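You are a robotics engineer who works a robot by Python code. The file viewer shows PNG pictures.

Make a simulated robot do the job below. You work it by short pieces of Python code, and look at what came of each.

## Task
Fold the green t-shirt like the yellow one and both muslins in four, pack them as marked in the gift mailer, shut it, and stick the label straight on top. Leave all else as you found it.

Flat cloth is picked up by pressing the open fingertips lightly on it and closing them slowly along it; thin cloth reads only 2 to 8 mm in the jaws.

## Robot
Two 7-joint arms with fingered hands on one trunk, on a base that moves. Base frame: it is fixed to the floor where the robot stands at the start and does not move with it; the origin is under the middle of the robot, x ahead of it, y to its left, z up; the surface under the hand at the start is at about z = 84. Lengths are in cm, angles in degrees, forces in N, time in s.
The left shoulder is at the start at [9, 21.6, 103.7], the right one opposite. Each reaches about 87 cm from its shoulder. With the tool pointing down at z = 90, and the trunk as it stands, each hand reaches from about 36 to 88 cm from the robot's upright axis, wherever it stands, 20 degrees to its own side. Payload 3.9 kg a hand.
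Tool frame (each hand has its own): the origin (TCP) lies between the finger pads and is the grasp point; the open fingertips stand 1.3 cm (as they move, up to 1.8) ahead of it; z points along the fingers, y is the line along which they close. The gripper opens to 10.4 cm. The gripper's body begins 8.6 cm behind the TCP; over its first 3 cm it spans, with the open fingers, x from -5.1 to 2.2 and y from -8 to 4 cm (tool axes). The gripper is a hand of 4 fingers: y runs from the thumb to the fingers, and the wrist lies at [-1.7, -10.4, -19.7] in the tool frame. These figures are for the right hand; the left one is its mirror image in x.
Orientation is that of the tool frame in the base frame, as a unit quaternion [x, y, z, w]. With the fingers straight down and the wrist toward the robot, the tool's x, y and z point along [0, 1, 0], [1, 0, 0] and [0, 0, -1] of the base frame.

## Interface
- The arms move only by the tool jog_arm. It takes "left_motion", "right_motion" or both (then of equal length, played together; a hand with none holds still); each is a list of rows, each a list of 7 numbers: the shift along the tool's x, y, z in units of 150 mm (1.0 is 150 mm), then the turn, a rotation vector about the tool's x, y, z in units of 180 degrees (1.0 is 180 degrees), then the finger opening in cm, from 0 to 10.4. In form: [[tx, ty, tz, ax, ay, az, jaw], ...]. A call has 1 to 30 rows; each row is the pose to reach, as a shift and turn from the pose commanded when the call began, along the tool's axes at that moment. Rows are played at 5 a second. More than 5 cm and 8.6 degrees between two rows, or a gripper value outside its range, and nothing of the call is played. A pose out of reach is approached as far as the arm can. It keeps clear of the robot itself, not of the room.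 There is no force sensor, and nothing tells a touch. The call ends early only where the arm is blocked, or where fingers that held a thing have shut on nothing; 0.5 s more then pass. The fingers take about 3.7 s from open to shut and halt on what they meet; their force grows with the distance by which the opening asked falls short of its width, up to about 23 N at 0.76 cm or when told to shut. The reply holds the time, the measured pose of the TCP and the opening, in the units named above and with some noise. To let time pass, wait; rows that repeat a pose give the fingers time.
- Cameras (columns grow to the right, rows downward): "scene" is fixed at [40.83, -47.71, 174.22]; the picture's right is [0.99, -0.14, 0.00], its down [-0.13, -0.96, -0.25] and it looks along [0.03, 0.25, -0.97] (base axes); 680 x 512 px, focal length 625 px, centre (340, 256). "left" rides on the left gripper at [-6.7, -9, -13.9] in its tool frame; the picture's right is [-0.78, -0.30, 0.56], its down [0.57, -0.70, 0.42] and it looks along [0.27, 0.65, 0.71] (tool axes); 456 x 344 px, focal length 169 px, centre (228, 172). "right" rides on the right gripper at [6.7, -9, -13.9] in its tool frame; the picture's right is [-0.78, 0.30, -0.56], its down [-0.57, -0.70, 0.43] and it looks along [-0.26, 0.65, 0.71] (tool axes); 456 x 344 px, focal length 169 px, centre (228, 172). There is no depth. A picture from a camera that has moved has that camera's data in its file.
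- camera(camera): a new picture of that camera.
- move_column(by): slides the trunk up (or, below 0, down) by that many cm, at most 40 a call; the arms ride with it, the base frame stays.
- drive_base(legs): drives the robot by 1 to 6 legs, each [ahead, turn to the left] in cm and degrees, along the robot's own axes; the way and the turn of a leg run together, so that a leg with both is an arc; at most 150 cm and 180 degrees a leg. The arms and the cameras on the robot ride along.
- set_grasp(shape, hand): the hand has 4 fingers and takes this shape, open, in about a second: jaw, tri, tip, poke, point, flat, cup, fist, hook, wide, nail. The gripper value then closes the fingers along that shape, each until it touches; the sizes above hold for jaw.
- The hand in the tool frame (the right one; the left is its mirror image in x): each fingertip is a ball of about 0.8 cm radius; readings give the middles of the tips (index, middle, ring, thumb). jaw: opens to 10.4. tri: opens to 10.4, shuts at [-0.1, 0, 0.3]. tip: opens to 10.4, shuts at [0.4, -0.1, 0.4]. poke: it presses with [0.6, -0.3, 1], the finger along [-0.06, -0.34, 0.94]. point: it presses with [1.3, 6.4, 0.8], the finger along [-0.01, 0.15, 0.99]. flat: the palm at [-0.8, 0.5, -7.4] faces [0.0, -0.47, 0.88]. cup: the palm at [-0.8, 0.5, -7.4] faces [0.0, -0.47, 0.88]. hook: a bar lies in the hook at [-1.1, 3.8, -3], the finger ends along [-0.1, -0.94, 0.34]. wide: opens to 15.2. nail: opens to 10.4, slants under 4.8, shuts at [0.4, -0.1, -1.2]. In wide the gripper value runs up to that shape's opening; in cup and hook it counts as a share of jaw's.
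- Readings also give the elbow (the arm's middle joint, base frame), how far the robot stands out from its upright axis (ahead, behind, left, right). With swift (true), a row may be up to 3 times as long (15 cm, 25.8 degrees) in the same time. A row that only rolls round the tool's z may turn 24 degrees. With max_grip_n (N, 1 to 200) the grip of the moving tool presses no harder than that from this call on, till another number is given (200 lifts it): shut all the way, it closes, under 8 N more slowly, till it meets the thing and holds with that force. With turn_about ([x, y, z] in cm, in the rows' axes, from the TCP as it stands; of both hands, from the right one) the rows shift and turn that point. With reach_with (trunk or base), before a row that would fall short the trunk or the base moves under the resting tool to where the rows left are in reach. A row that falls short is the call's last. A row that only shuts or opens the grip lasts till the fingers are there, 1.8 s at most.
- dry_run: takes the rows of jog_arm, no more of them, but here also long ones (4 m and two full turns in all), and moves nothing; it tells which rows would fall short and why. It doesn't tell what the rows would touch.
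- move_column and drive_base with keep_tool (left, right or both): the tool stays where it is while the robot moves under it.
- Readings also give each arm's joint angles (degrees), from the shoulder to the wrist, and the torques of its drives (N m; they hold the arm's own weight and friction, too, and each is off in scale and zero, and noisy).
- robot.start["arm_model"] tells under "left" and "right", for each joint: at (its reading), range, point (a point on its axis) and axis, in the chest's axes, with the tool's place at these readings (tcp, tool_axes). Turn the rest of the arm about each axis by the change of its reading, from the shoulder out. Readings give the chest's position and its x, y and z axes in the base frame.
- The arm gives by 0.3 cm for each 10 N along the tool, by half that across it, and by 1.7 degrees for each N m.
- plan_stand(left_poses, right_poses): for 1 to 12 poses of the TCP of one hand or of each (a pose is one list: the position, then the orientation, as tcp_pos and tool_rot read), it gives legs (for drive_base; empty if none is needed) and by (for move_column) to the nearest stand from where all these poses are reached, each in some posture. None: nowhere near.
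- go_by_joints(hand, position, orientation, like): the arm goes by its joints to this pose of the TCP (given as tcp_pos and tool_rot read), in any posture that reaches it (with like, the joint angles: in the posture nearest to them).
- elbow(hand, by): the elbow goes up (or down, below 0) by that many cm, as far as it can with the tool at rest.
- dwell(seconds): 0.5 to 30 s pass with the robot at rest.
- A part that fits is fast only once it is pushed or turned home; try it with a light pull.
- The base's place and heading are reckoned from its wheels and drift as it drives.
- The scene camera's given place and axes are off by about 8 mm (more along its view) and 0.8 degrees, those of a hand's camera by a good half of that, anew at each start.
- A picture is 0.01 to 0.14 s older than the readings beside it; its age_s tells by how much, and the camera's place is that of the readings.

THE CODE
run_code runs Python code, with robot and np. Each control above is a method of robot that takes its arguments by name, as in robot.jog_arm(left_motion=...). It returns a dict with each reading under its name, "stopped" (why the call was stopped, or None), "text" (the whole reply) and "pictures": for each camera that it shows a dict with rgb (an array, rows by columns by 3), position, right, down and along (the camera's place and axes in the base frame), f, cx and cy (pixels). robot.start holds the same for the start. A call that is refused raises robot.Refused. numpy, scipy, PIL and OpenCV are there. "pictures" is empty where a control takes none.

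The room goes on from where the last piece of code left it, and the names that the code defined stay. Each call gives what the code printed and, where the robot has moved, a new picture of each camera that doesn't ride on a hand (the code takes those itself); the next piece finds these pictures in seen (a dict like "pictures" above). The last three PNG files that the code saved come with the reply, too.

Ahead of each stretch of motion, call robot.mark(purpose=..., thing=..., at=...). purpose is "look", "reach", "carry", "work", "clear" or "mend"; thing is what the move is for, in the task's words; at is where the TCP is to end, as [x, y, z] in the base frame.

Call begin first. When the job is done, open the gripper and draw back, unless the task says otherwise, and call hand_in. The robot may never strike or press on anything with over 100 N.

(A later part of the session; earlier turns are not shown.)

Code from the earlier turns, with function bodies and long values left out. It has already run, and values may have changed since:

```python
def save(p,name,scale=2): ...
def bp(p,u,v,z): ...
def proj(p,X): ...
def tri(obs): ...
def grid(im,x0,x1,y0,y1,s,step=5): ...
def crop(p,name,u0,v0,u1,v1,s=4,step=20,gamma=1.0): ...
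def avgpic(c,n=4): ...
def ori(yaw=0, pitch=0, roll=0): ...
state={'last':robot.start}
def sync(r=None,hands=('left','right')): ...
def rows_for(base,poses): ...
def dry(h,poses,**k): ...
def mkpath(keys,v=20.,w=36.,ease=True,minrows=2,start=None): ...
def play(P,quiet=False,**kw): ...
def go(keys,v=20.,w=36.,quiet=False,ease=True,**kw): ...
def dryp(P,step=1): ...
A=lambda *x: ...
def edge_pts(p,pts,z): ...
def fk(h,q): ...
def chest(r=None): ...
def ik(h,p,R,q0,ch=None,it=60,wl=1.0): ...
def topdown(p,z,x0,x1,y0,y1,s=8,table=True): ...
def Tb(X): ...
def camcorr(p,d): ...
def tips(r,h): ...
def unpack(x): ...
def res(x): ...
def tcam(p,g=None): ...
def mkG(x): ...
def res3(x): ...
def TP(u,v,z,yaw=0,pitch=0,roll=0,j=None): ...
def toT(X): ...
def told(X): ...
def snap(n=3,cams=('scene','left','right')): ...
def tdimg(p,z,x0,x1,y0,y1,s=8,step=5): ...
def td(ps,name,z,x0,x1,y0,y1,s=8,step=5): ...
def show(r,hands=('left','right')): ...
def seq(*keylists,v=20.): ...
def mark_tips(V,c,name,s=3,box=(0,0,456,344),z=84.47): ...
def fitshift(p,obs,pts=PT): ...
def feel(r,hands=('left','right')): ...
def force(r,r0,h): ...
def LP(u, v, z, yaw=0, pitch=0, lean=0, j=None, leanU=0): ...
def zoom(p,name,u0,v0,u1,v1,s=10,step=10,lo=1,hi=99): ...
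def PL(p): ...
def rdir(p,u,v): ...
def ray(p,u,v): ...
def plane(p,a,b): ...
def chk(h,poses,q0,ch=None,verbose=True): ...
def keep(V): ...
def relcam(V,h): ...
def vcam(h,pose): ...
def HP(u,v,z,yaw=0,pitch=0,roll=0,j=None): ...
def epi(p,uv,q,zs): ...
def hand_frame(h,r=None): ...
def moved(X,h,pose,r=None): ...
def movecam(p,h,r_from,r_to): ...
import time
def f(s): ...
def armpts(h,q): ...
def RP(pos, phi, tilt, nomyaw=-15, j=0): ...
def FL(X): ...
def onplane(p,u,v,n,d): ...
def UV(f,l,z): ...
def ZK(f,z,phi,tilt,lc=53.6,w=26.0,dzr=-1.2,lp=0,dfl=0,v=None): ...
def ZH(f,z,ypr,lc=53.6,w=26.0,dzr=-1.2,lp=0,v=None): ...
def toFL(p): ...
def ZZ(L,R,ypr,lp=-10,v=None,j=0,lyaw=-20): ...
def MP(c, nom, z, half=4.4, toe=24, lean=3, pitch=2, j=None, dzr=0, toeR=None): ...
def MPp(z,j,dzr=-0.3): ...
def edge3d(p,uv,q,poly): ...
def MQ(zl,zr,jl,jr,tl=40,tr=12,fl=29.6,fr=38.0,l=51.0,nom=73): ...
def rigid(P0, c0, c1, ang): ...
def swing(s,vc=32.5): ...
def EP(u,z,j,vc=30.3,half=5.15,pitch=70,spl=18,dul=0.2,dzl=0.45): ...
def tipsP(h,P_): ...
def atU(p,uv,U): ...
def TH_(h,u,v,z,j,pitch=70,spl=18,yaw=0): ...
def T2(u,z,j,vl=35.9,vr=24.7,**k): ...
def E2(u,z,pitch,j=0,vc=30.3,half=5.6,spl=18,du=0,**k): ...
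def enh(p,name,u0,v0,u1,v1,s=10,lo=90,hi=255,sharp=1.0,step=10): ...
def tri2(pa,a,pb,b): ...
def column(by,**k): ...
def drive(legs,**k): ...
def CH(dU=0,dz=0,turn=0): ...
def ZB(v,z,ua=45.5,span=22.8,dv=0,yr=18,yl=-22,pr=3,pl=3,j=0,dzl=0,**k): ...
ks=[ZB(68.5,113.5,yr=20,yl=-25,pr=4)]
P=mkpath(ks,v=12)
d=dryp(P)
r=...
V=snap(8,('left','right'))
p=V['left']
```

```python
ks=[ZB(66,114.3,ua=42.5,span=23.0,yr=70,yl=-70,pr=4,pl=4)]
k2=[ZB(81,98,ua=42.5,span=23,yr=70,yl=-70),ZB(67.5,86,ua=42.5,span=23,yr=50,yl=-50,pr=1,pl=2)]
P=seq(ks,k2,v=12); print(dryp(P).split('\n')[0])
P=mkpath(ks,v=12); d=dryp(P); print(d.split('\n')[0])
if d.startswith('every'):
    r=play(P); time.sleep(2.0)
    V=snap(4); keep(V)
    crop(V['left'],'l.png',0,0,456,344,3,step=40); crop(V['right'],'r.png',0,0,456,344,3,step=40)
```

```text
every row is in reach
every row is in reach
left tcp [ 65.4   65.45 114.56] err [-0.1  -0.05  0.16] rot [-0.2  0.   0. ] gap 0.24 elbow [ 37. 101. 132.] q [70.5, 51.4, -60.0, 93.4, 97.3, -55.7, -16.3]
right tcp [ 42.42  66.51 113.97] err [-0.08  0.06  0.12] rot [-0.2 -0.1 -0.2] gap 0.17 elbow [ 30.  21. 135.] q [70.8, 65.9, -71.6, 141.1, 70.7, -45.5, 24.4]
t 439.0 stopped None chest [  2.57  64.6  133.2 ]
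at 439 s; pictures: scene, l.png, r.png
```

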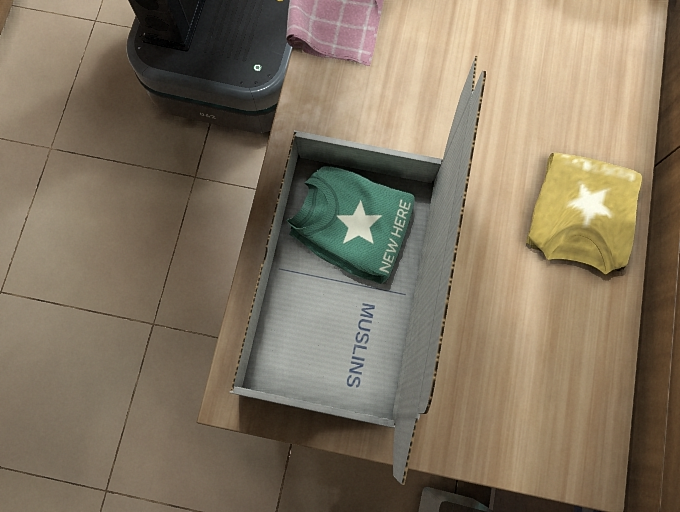

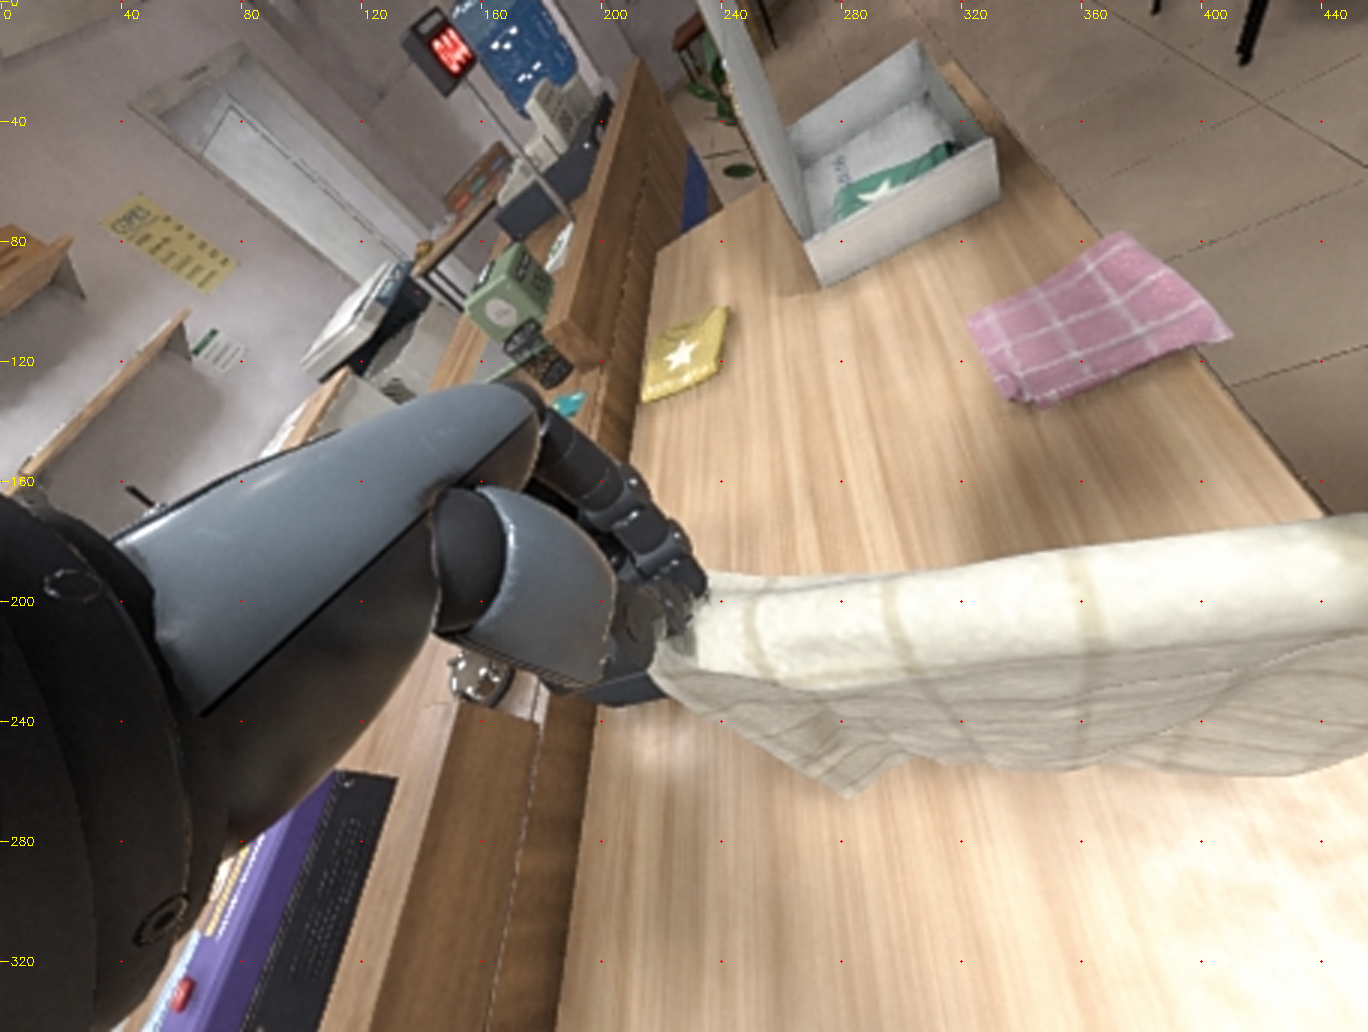

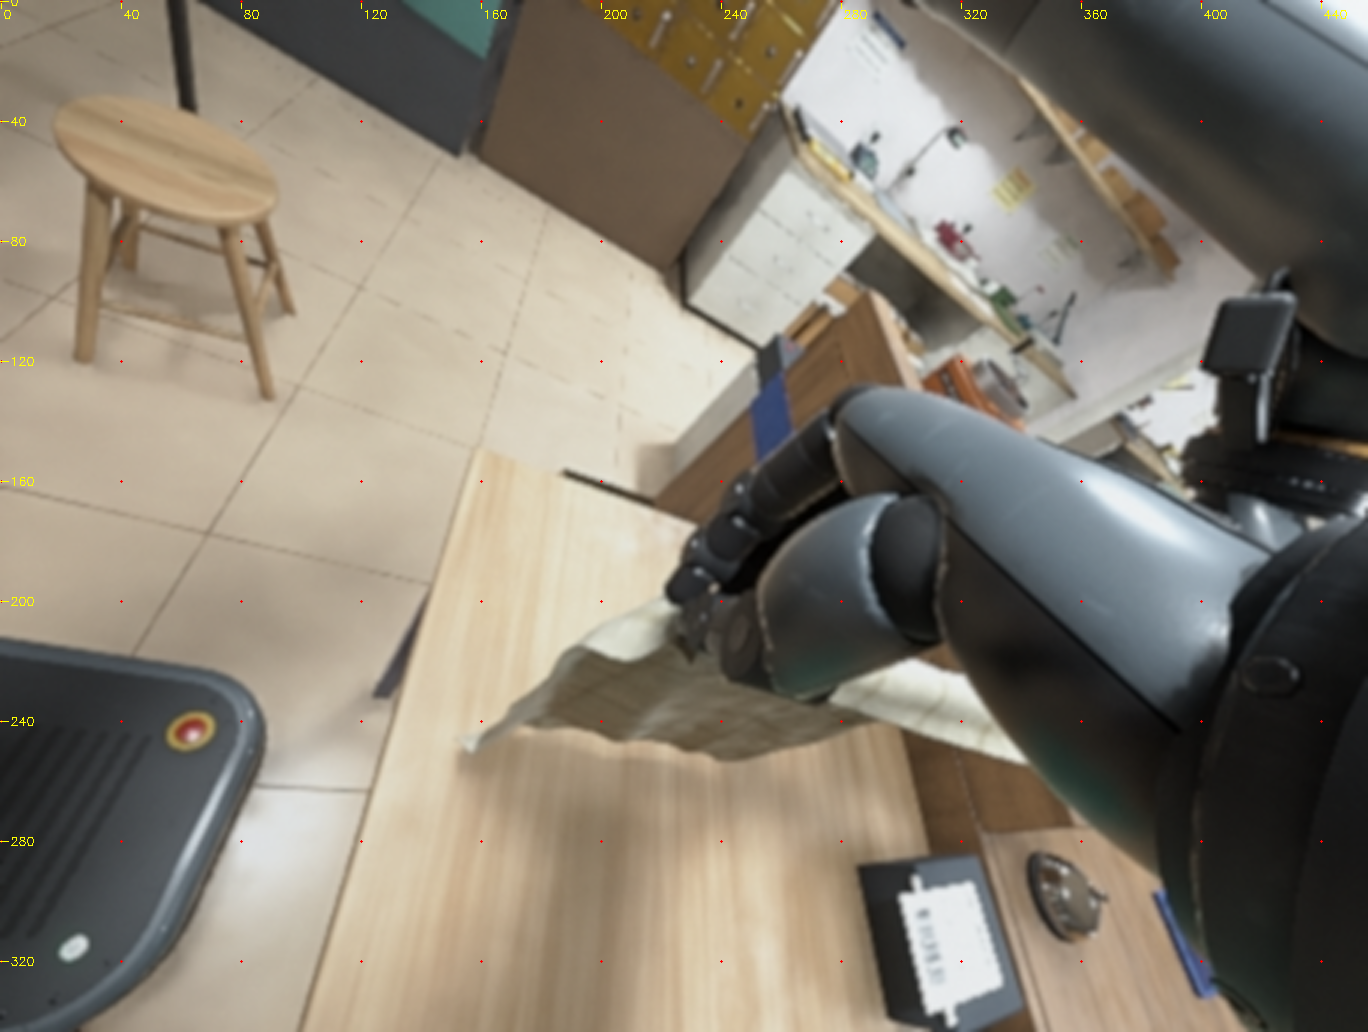

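```python
def ZC(v,z,**k):
    a=dict(ua=42.5,span=23.0,yr=70,yl=-70,pr=3,pl=3); a.update(k); return ZB(v,z,**a)
ks=[ZC(67.0,111.8),ZC(74.5,105),ZC(82,98.2)]
P=mkpath(ks,v=11); d=dryp(P); print(d.split('\n')[0])
if d.startswith('every'):
    r=play(P); time.sleep(1.0)
    V=snap(4); keep(V)
    crop(V['left'],'l.png',0,0,456,344,3,step=40); crop(V['right'],'r.png',0,0,456,344,3,step=40)
    td([V['left'],V['right']],'t.png',84.5,33,75,60,90,20,5)
```

```text
every row is in reach
left tcp [65.34 81.53 98.44] err [-0.16  0.03  0.14] rot [ 0.3  0.2 -0.2] gap 0.24 elbow [ 32. 106. 127.] q [52.1, 58.7, -59.0, 84.8, 105.5, -50.7, -45.4]
right tcp [42.51 82.49 97.81] err [0.01 0.04 0.06] rot [ 0.2 -0.3  0. ] gap 0.07 elbow [ 36.  37. 122.] q [61.8, 24.8, -86.7, 108.6, 39.2, -45.7, 36.9]
t 442.5 stopped None chest [  2.58  64.6  133.17]
at 443 s; pictures: scene, l.png, r.png, t.png
```

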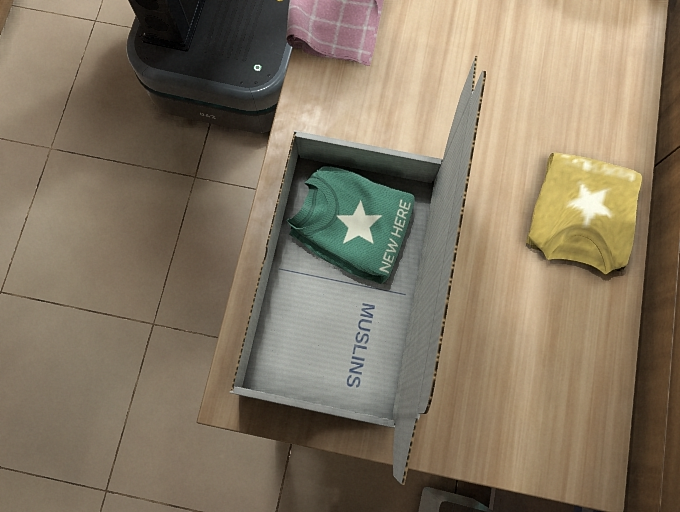

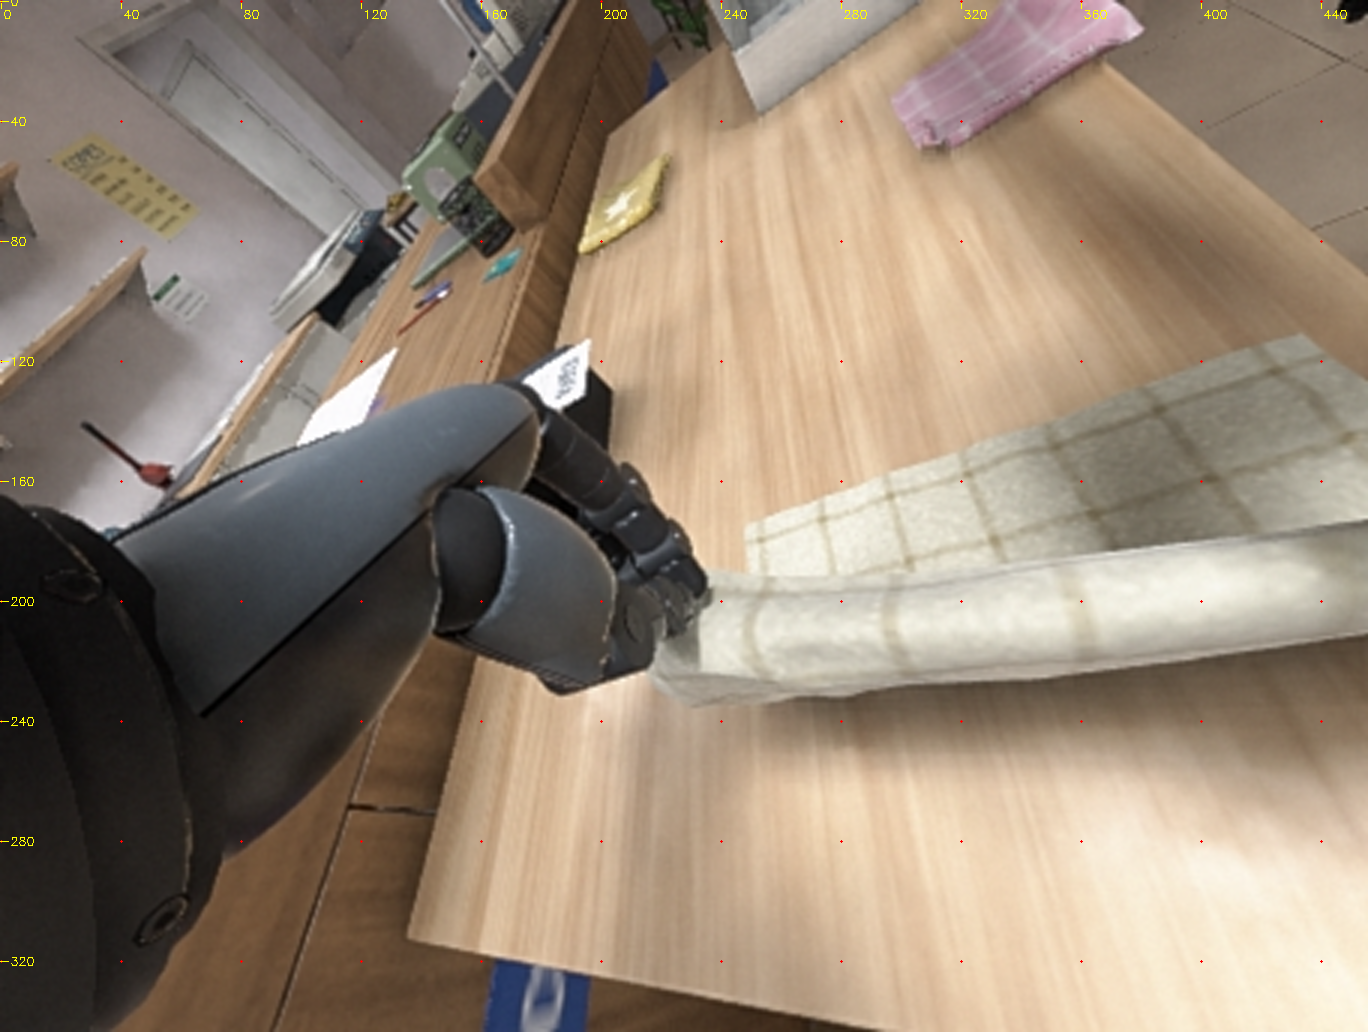

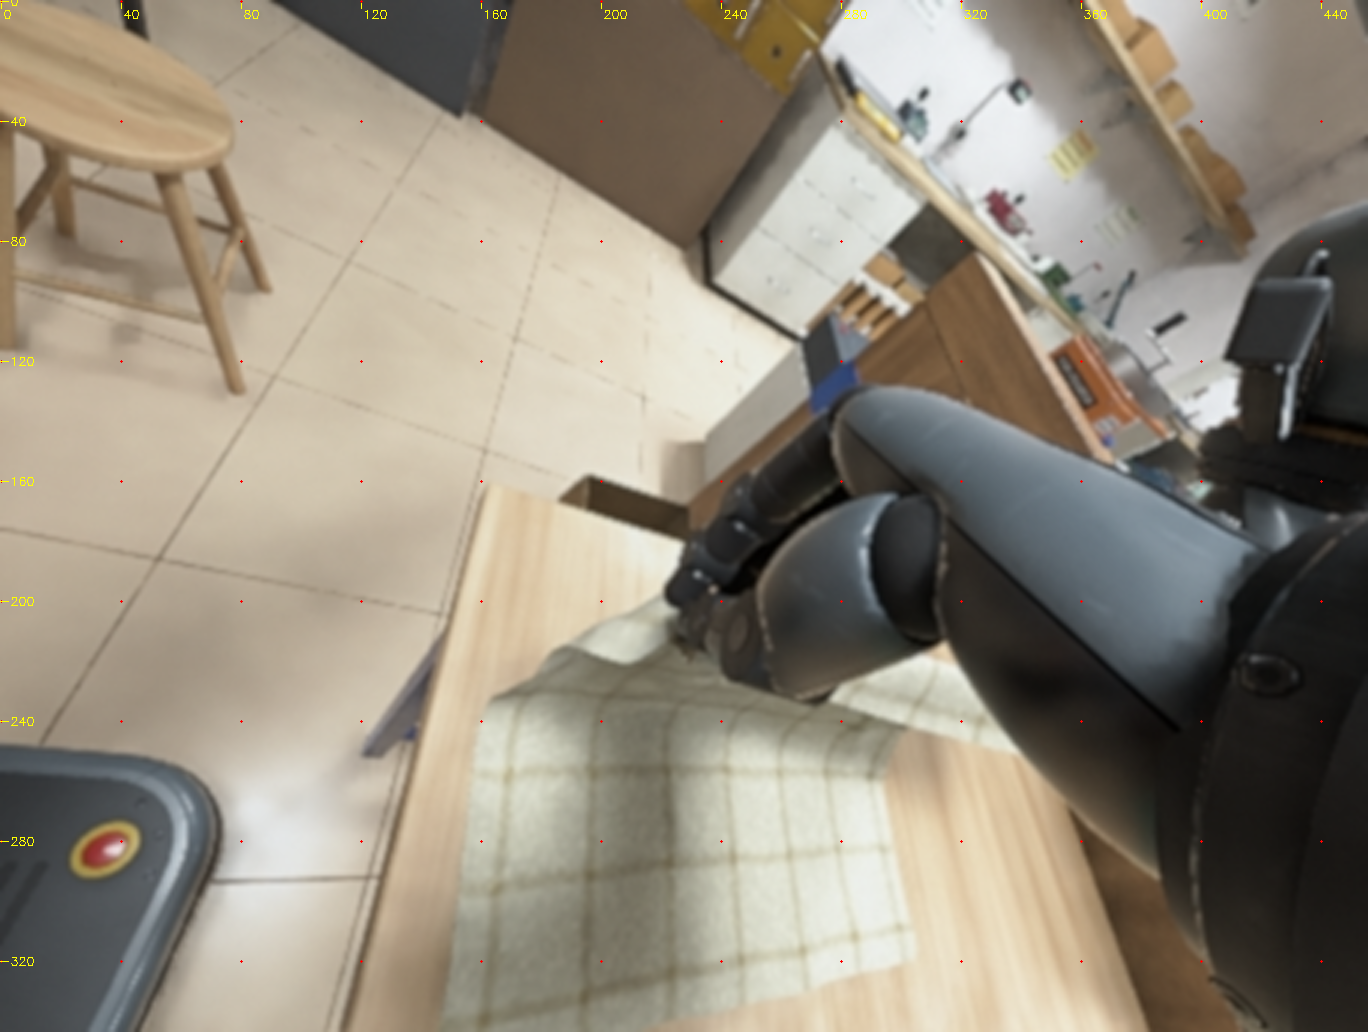

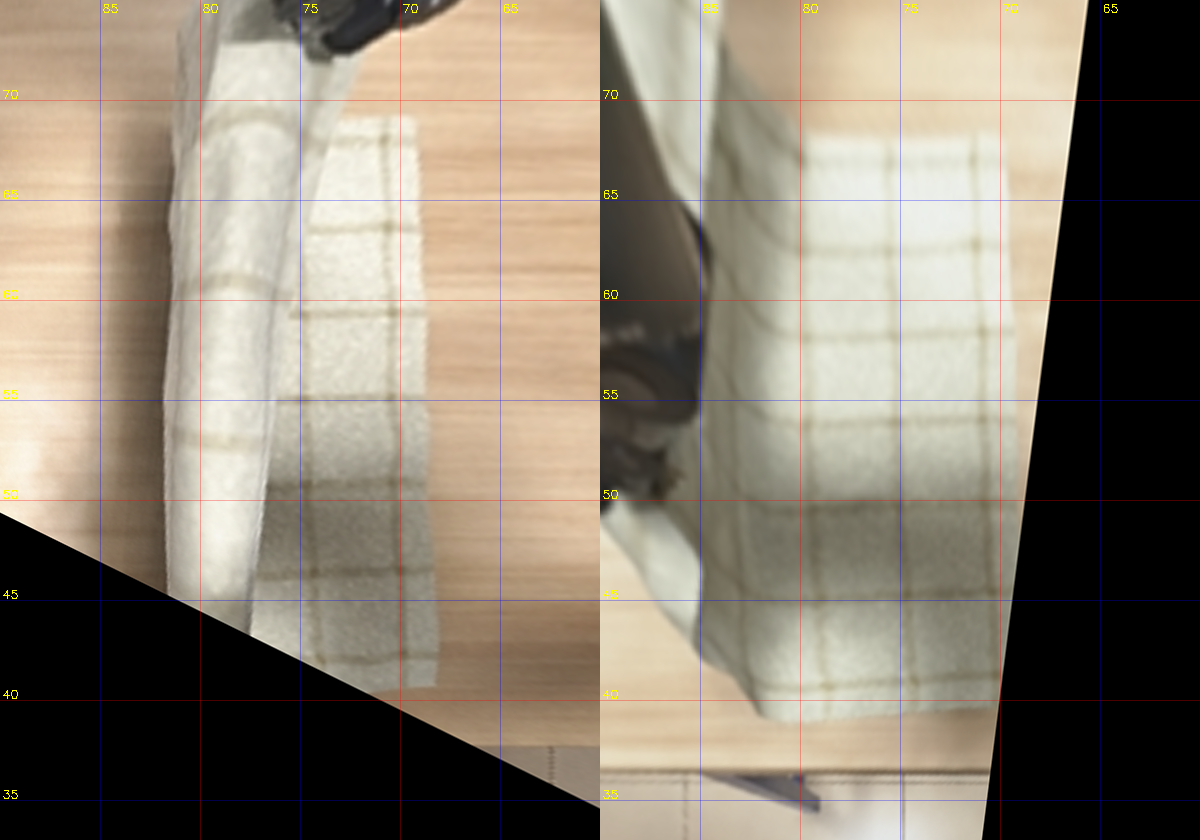

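```python
ks=[ZC(76.5,94,dv=0.8,yr=65,yl=-65),ZC(72,89,dv=1.5,yr=58,yl=-58,pr=2,pl=2),ZC(70.3,86.4,dv=1.8,yr=52,yl=-52,pr=1,pl=2)]
P=mkpath(ks,v=11); d=dryp(P); print(d.split('\n')[0])
if d.startswith('every'):
    r=play(P); time.sleep(0.5)
    V=snap(4); keep(V)
    crop(V['left'],'l.png',0,0,456,344,3,step=40); crop(V['right'],'r.png',0,0,456,344,3,step=40)
    td([V['left'],V['right']],'t.png',84.8,33,75,60,90,20,5)
```

```text
every row is in reach
left tcp [65.34 71.61 86.66] err [-0.16  0.01  0.16] rot [-0.1  0.1 -0.1] gap 0.24 elbow [ 34. 100. 120.] q [49.8, 42.7, -73.8, 79.6, 71.4, -28.7, -4.1]
right tcp [42.55 70.81 86.02] err [0.05 0.06 0.07] rot [-0.2 -0.3 -0.2] gap 0.05 elbow [ 28.  29. 115.] q [39.4, 36.3, -87.6, 107.8, 13.1, -42.8, 49.2]
t 445.2 stopped None chest [  2.58  64.63 133.01]
at 446 s; pictures: scene, l.png, r.png, t.png
```

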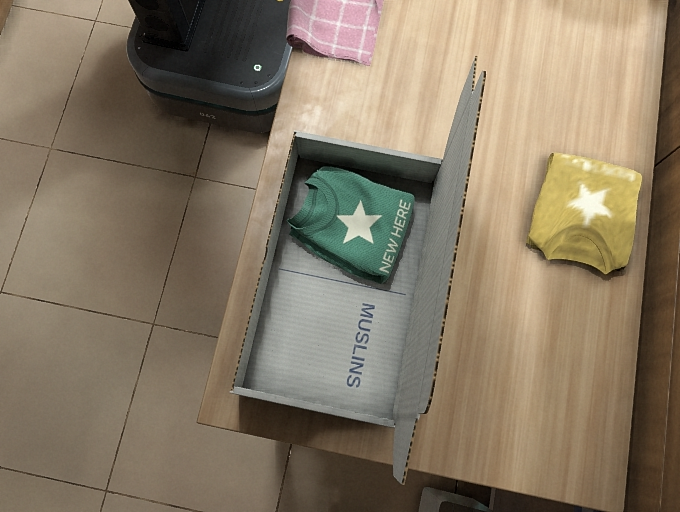

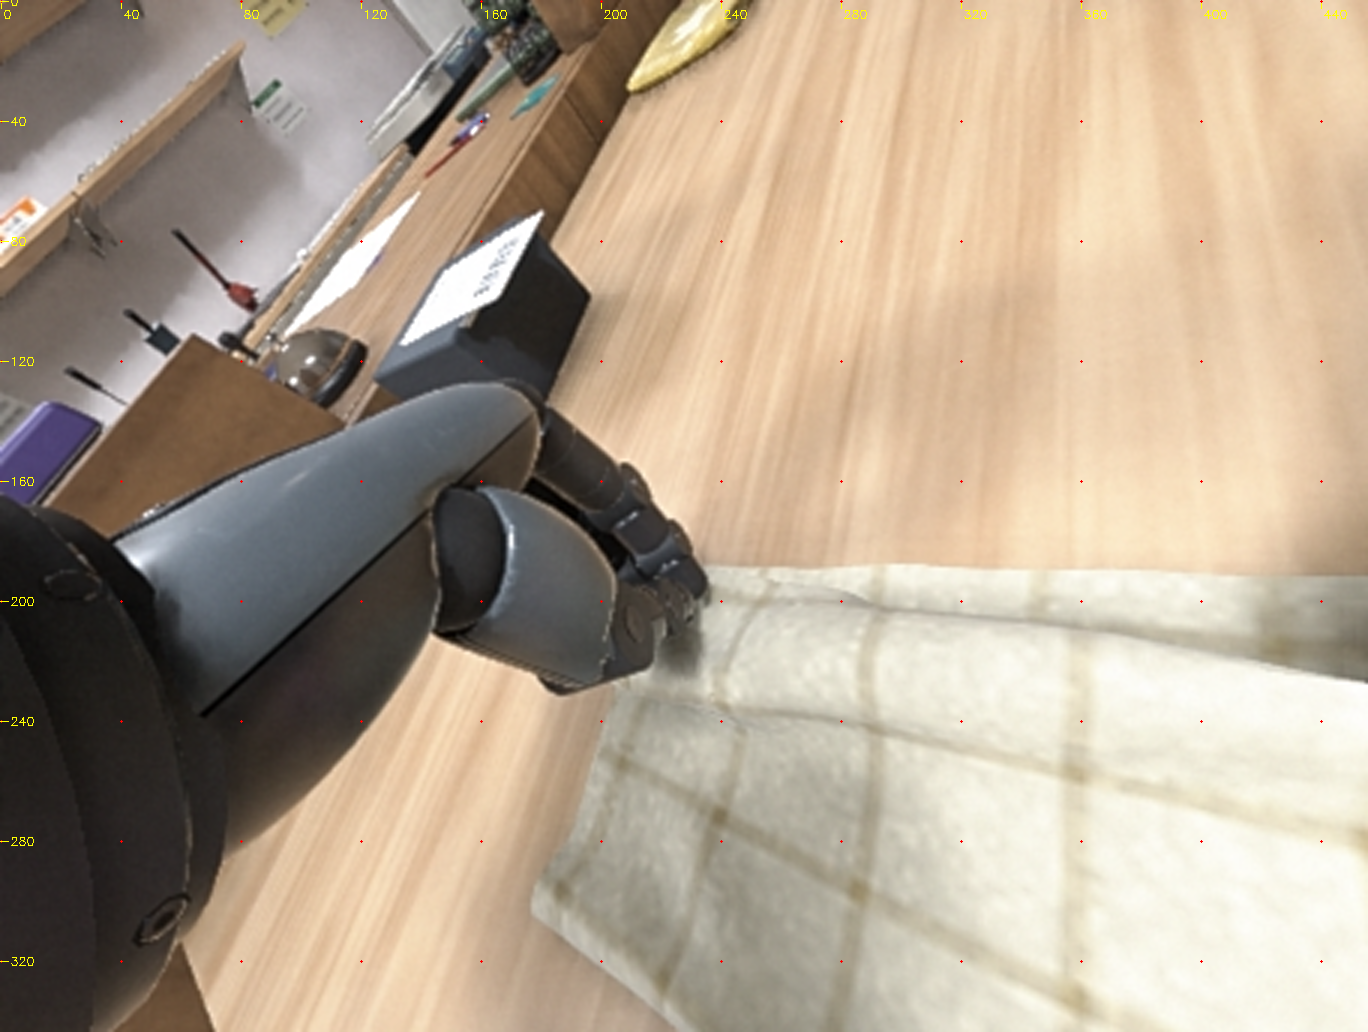

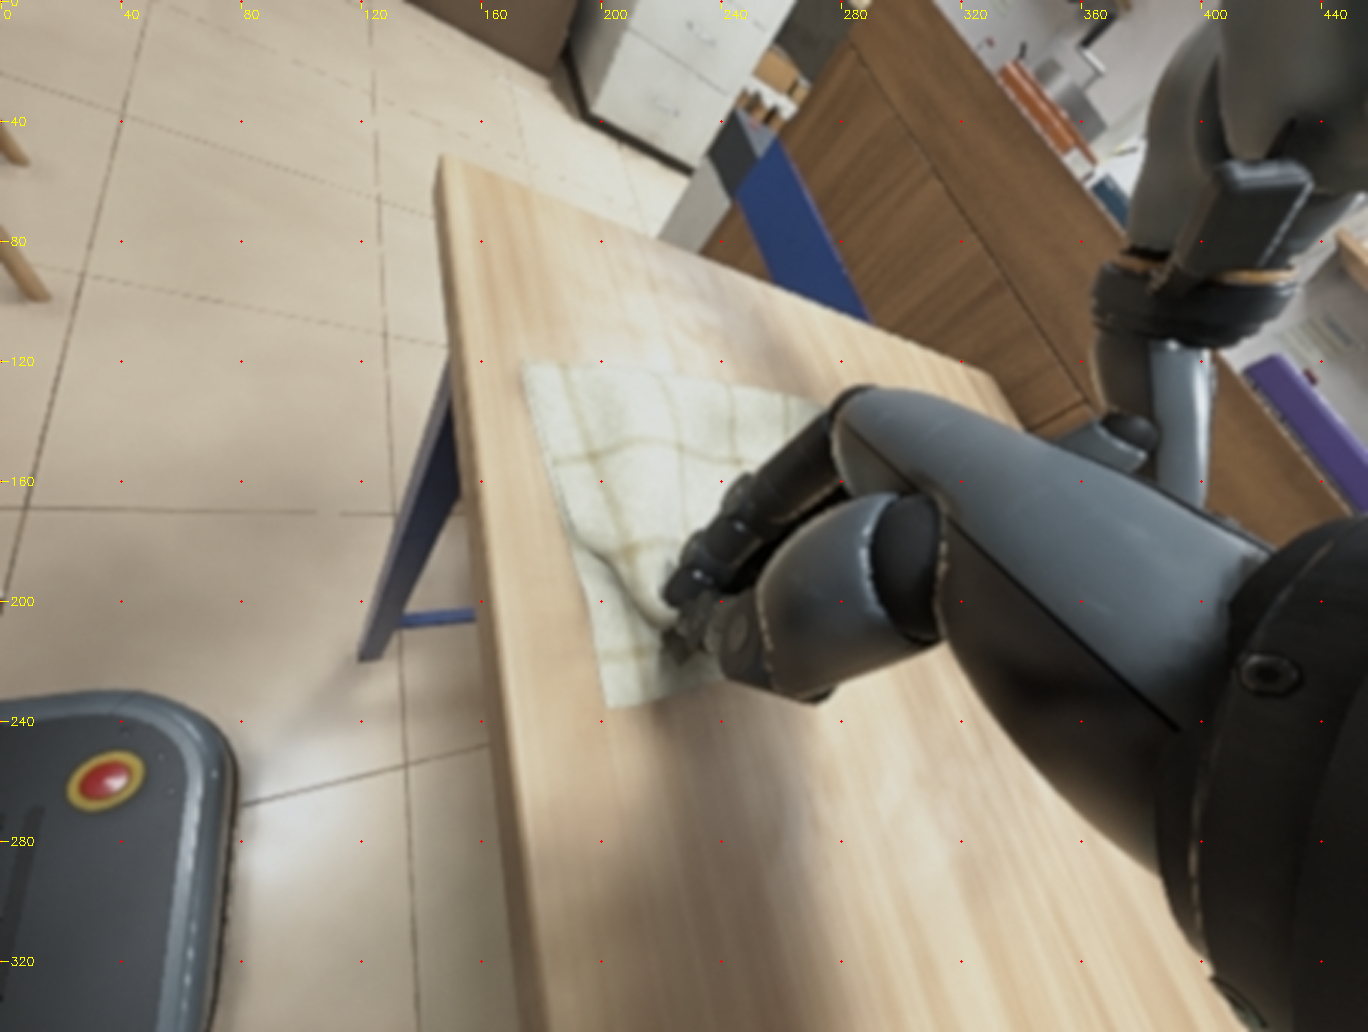

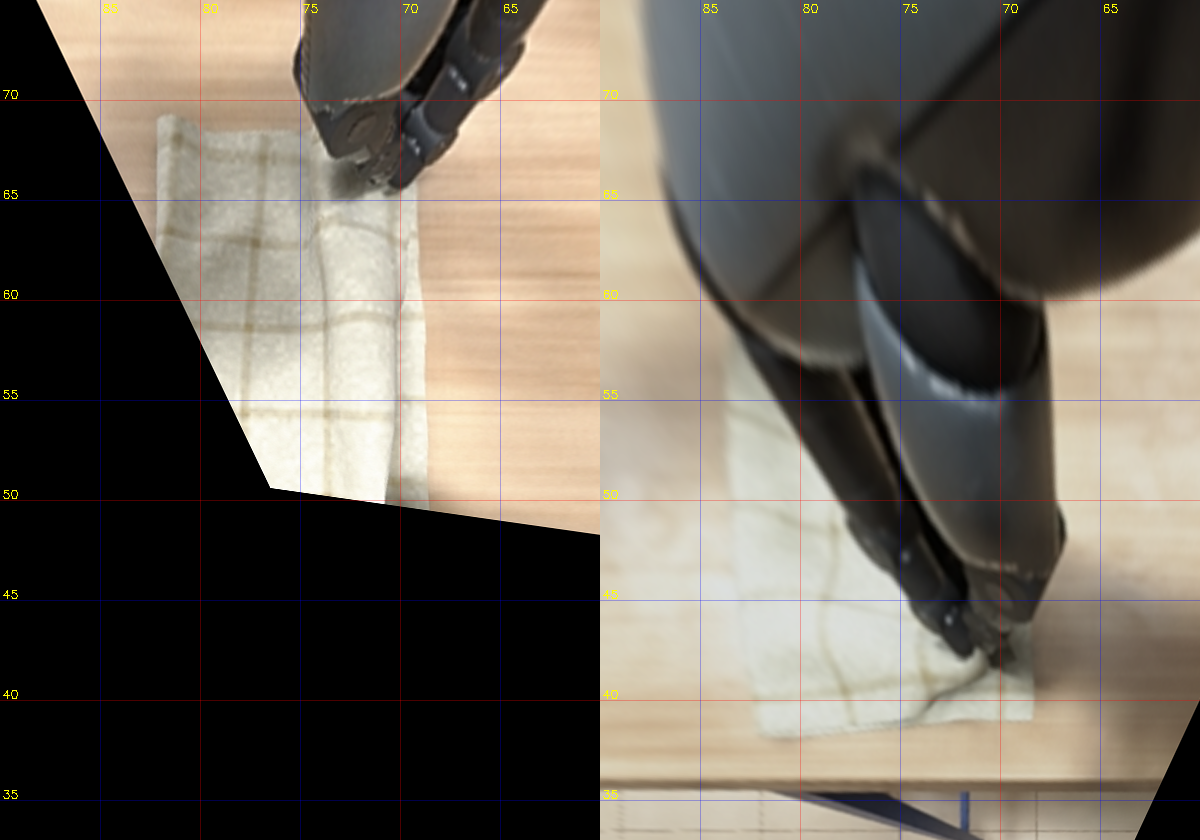

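```python
ks=[ZC(69.8,86.5,dv=1.7,yr=32,yl=-34,pr=1,pl=2,ua=42.4,span=23.5),ZC(70.0,86.0,dv=1.8,yr=16,yl=-17,pr=1,pl=1,ua=42.3,span=23.8)]
P=mkpath(ks,v=8); d=dryp(P); print(d.split('\n')[0])
if d.startswith('every'):
    r=play(P)
    V=snap(4); keep(V)
    crop(V['left'],'l.png',150,100,456,344,4,step=40); crop(V['right'],'r.png',100,60,400,300,4,step=40)
    td([V['left'],V['right']],'t.png',84.8,33,75,60,90,20,5)
```

```text
every row is in reach
left tcp [65.94 71.33 86.21] err [-0.16  0.03  0.11] rot [-0.  -0.1 -0.3] gap 0.24 elbow [ 30.  98. 114.] q [35.7, 33.7, -60.8, 80.9, 21.4, -44.4, 50.9]
right tcp [42.34 70.54 85.67] err [0.04 0.09 0.12] rot [-0.5 -0.1  0.2] gap 0.0 elbow [ 22.  33. 109.] q [24.0, 25.7, -80.4, 104.5, -9.8, -67.7, 76.7]
t 448.2 stopped None chest [  2.57  64.63 133.13]
at 448 s; pictures: scene, l.png, r.png, t.png
```

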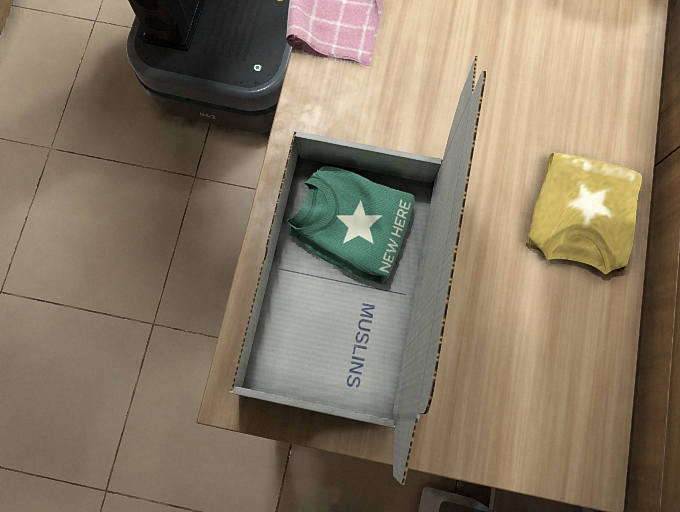

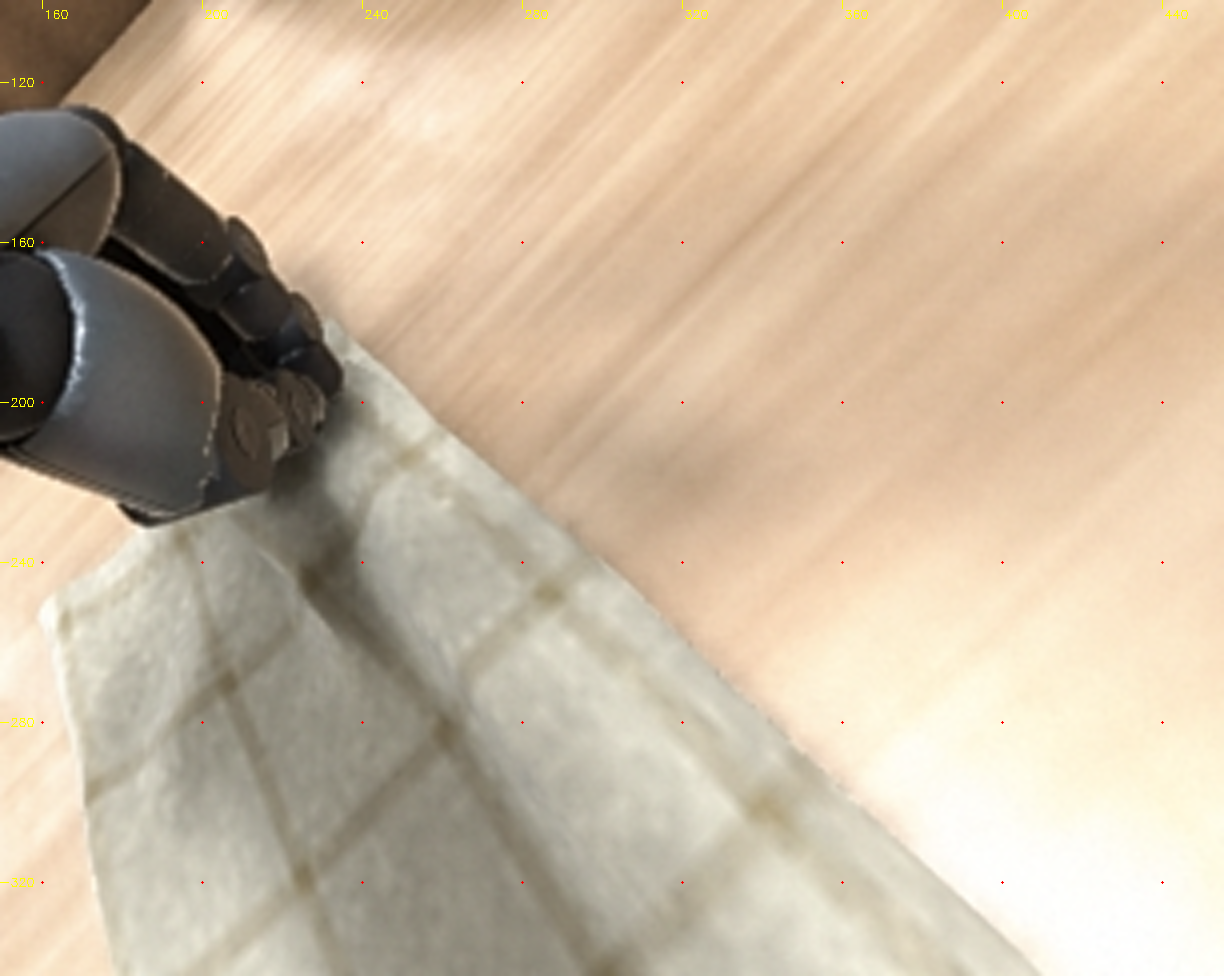

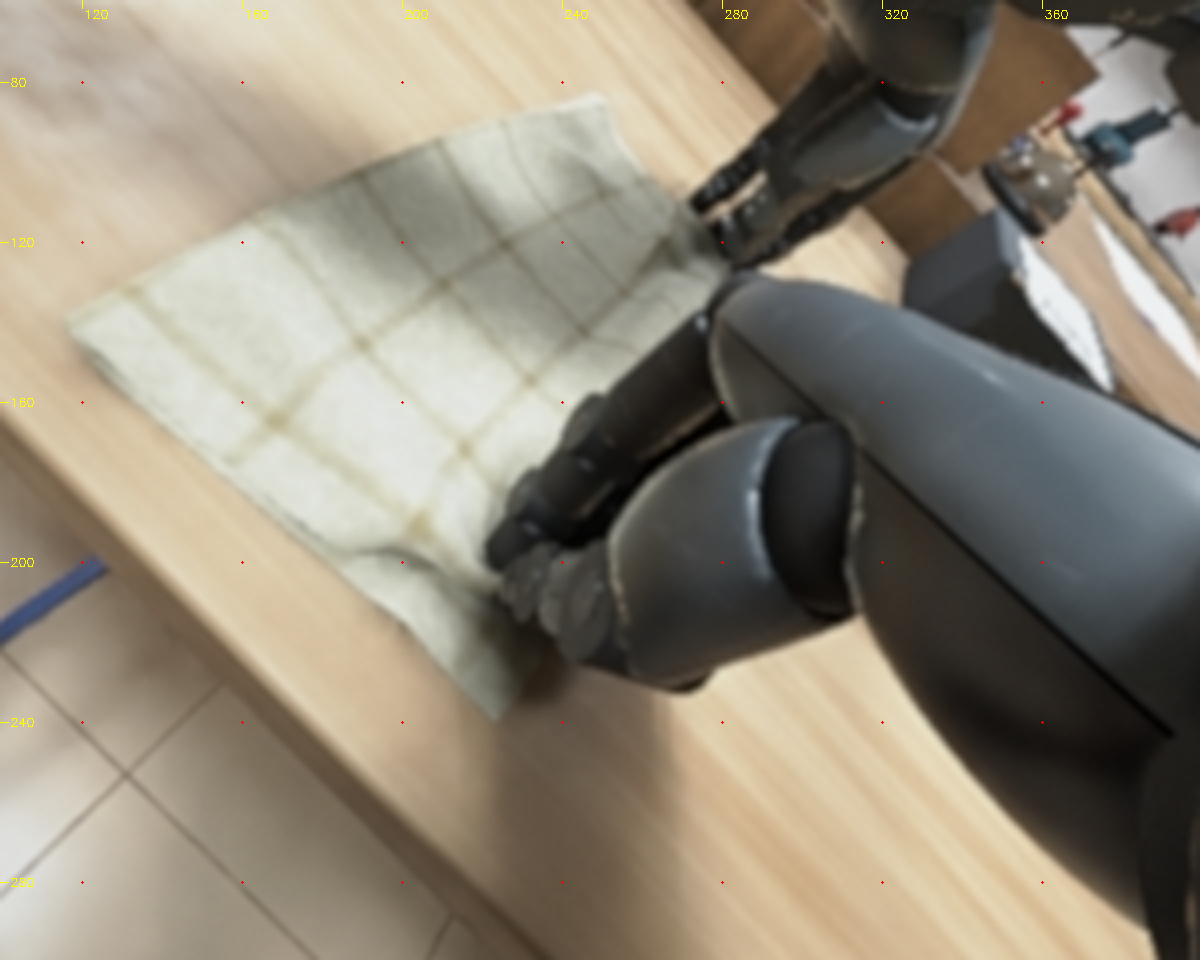

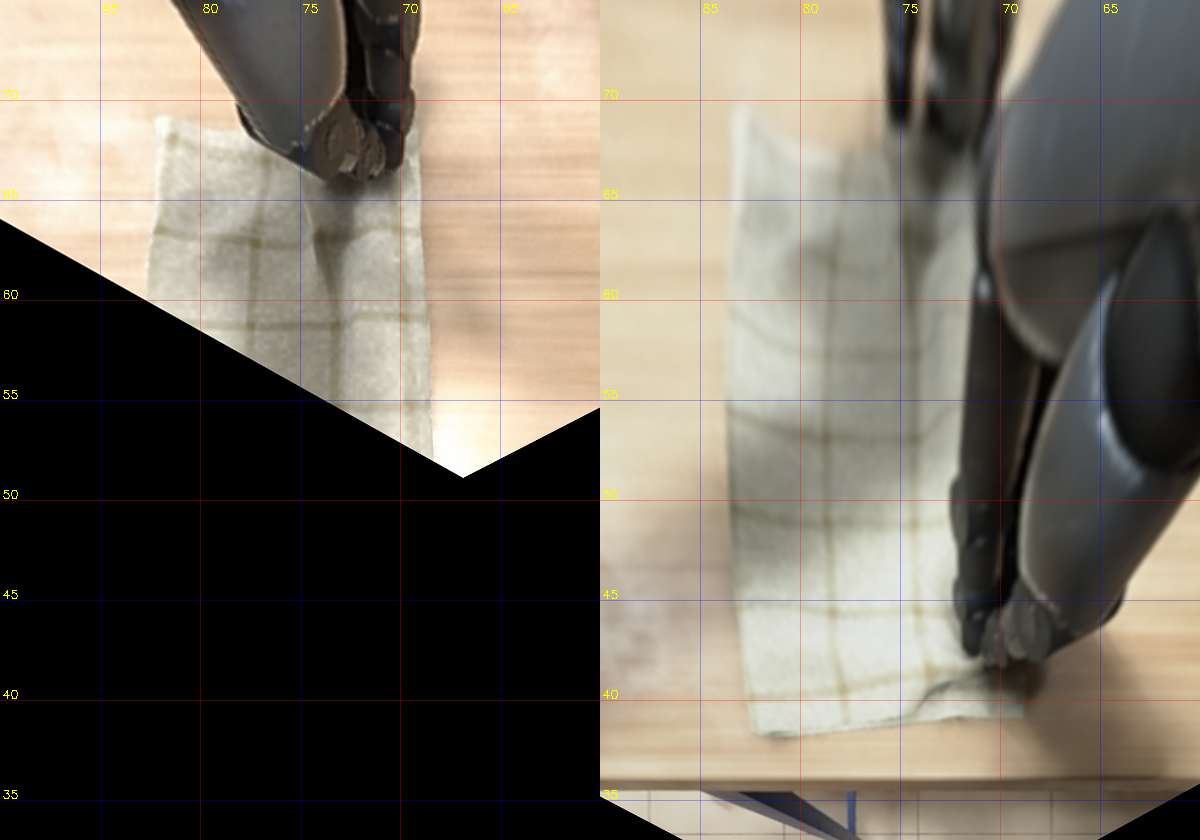

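```python
k1=[dict(right=HP(42.3,70.45,84.6,16,1,2,0),left=HP(66.1,71.3,85.15,-17,1,-2,0),v=4)]
k2=[dict(right=HP(39.8,67.3,84.62,15,1,2,0),left=HP(63.6,67.7,85.15,-18,1,-2,0)),dict(right=HP(37.0,64.5,84.65,14,0,2,0),left=HP(60.8,64.5,85.15,-19,1,-2,0))]
d=dryp(seq(k1,k2,v=8)); print(d.split('\n')[0])
if d.startswith('every'):
    robot.mark(purpose='work',thing='beige muslin',at=told([37,64.5,84.65]))
    r=go(k1,quiet=True); feel(r)
    r=go(k2,v=8,quiet=True); feel(r)
    V=snap(4); keep(V)
    crop(V['left'],'l.png',150,100,456,344,4,step=40); crop(V['right'],'r.png',100,60,400,300,4,step=40)
    td([V['left'],V['right']],'t.png',84.6,28,70,55,85,20,5)
```

```text
every row is in reach
left z 85.57 err 0.42 rot [-0.2 -0.  -0.2] gap 0.24 [[-0.66, 0.78, 0.27], [1.09, 0.47, 0.04], [3.02, 0.41, -0.01], [0.0, 0.37, -0.22]] [11.61, 2.32, 4.03, 4.75, -0.78, 0.25, 0.02]
right z 85.29 err 0.69 rot [-0.9  0.   0. ] gap 0.0 [[0.71, 0.59, 0.4], [-1.08, 0.81, 0.49], [-2.95, 0.23, -0.03], [-0.1, -0.07, 0.05]] [4.04, -0.28, 1.19, 3.54, 0.38, -0.51, -0.2]
left z 85.46 err 0.31 rot [-0.3  0.2 -0.2] gap 0.24 [[-0.74, 0.91, 0.24], [1.06, 0.47, 0.1], [3.02, 0.41, -0.01], [0.0, 0.37, -0.22]] [10.54, 0.39, 4.12, 7.03, -0.62, 0.28, 0.05]
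right z 85.35 err 0.70 rot [-1.2 -0.2 -0.4] gap 0.0 [[0.71, 0.59, 0.4], [-1.08, 0.81, 0.49], [-2.95, 0.23, -0.03], [-0.17, 0.04, -0.03]] [2.44, 1.81, 0.22, 3.77, 0.74, -0.75, -0.31]
at 451 s; pictures: scene, l.png, r.png, t.png
```

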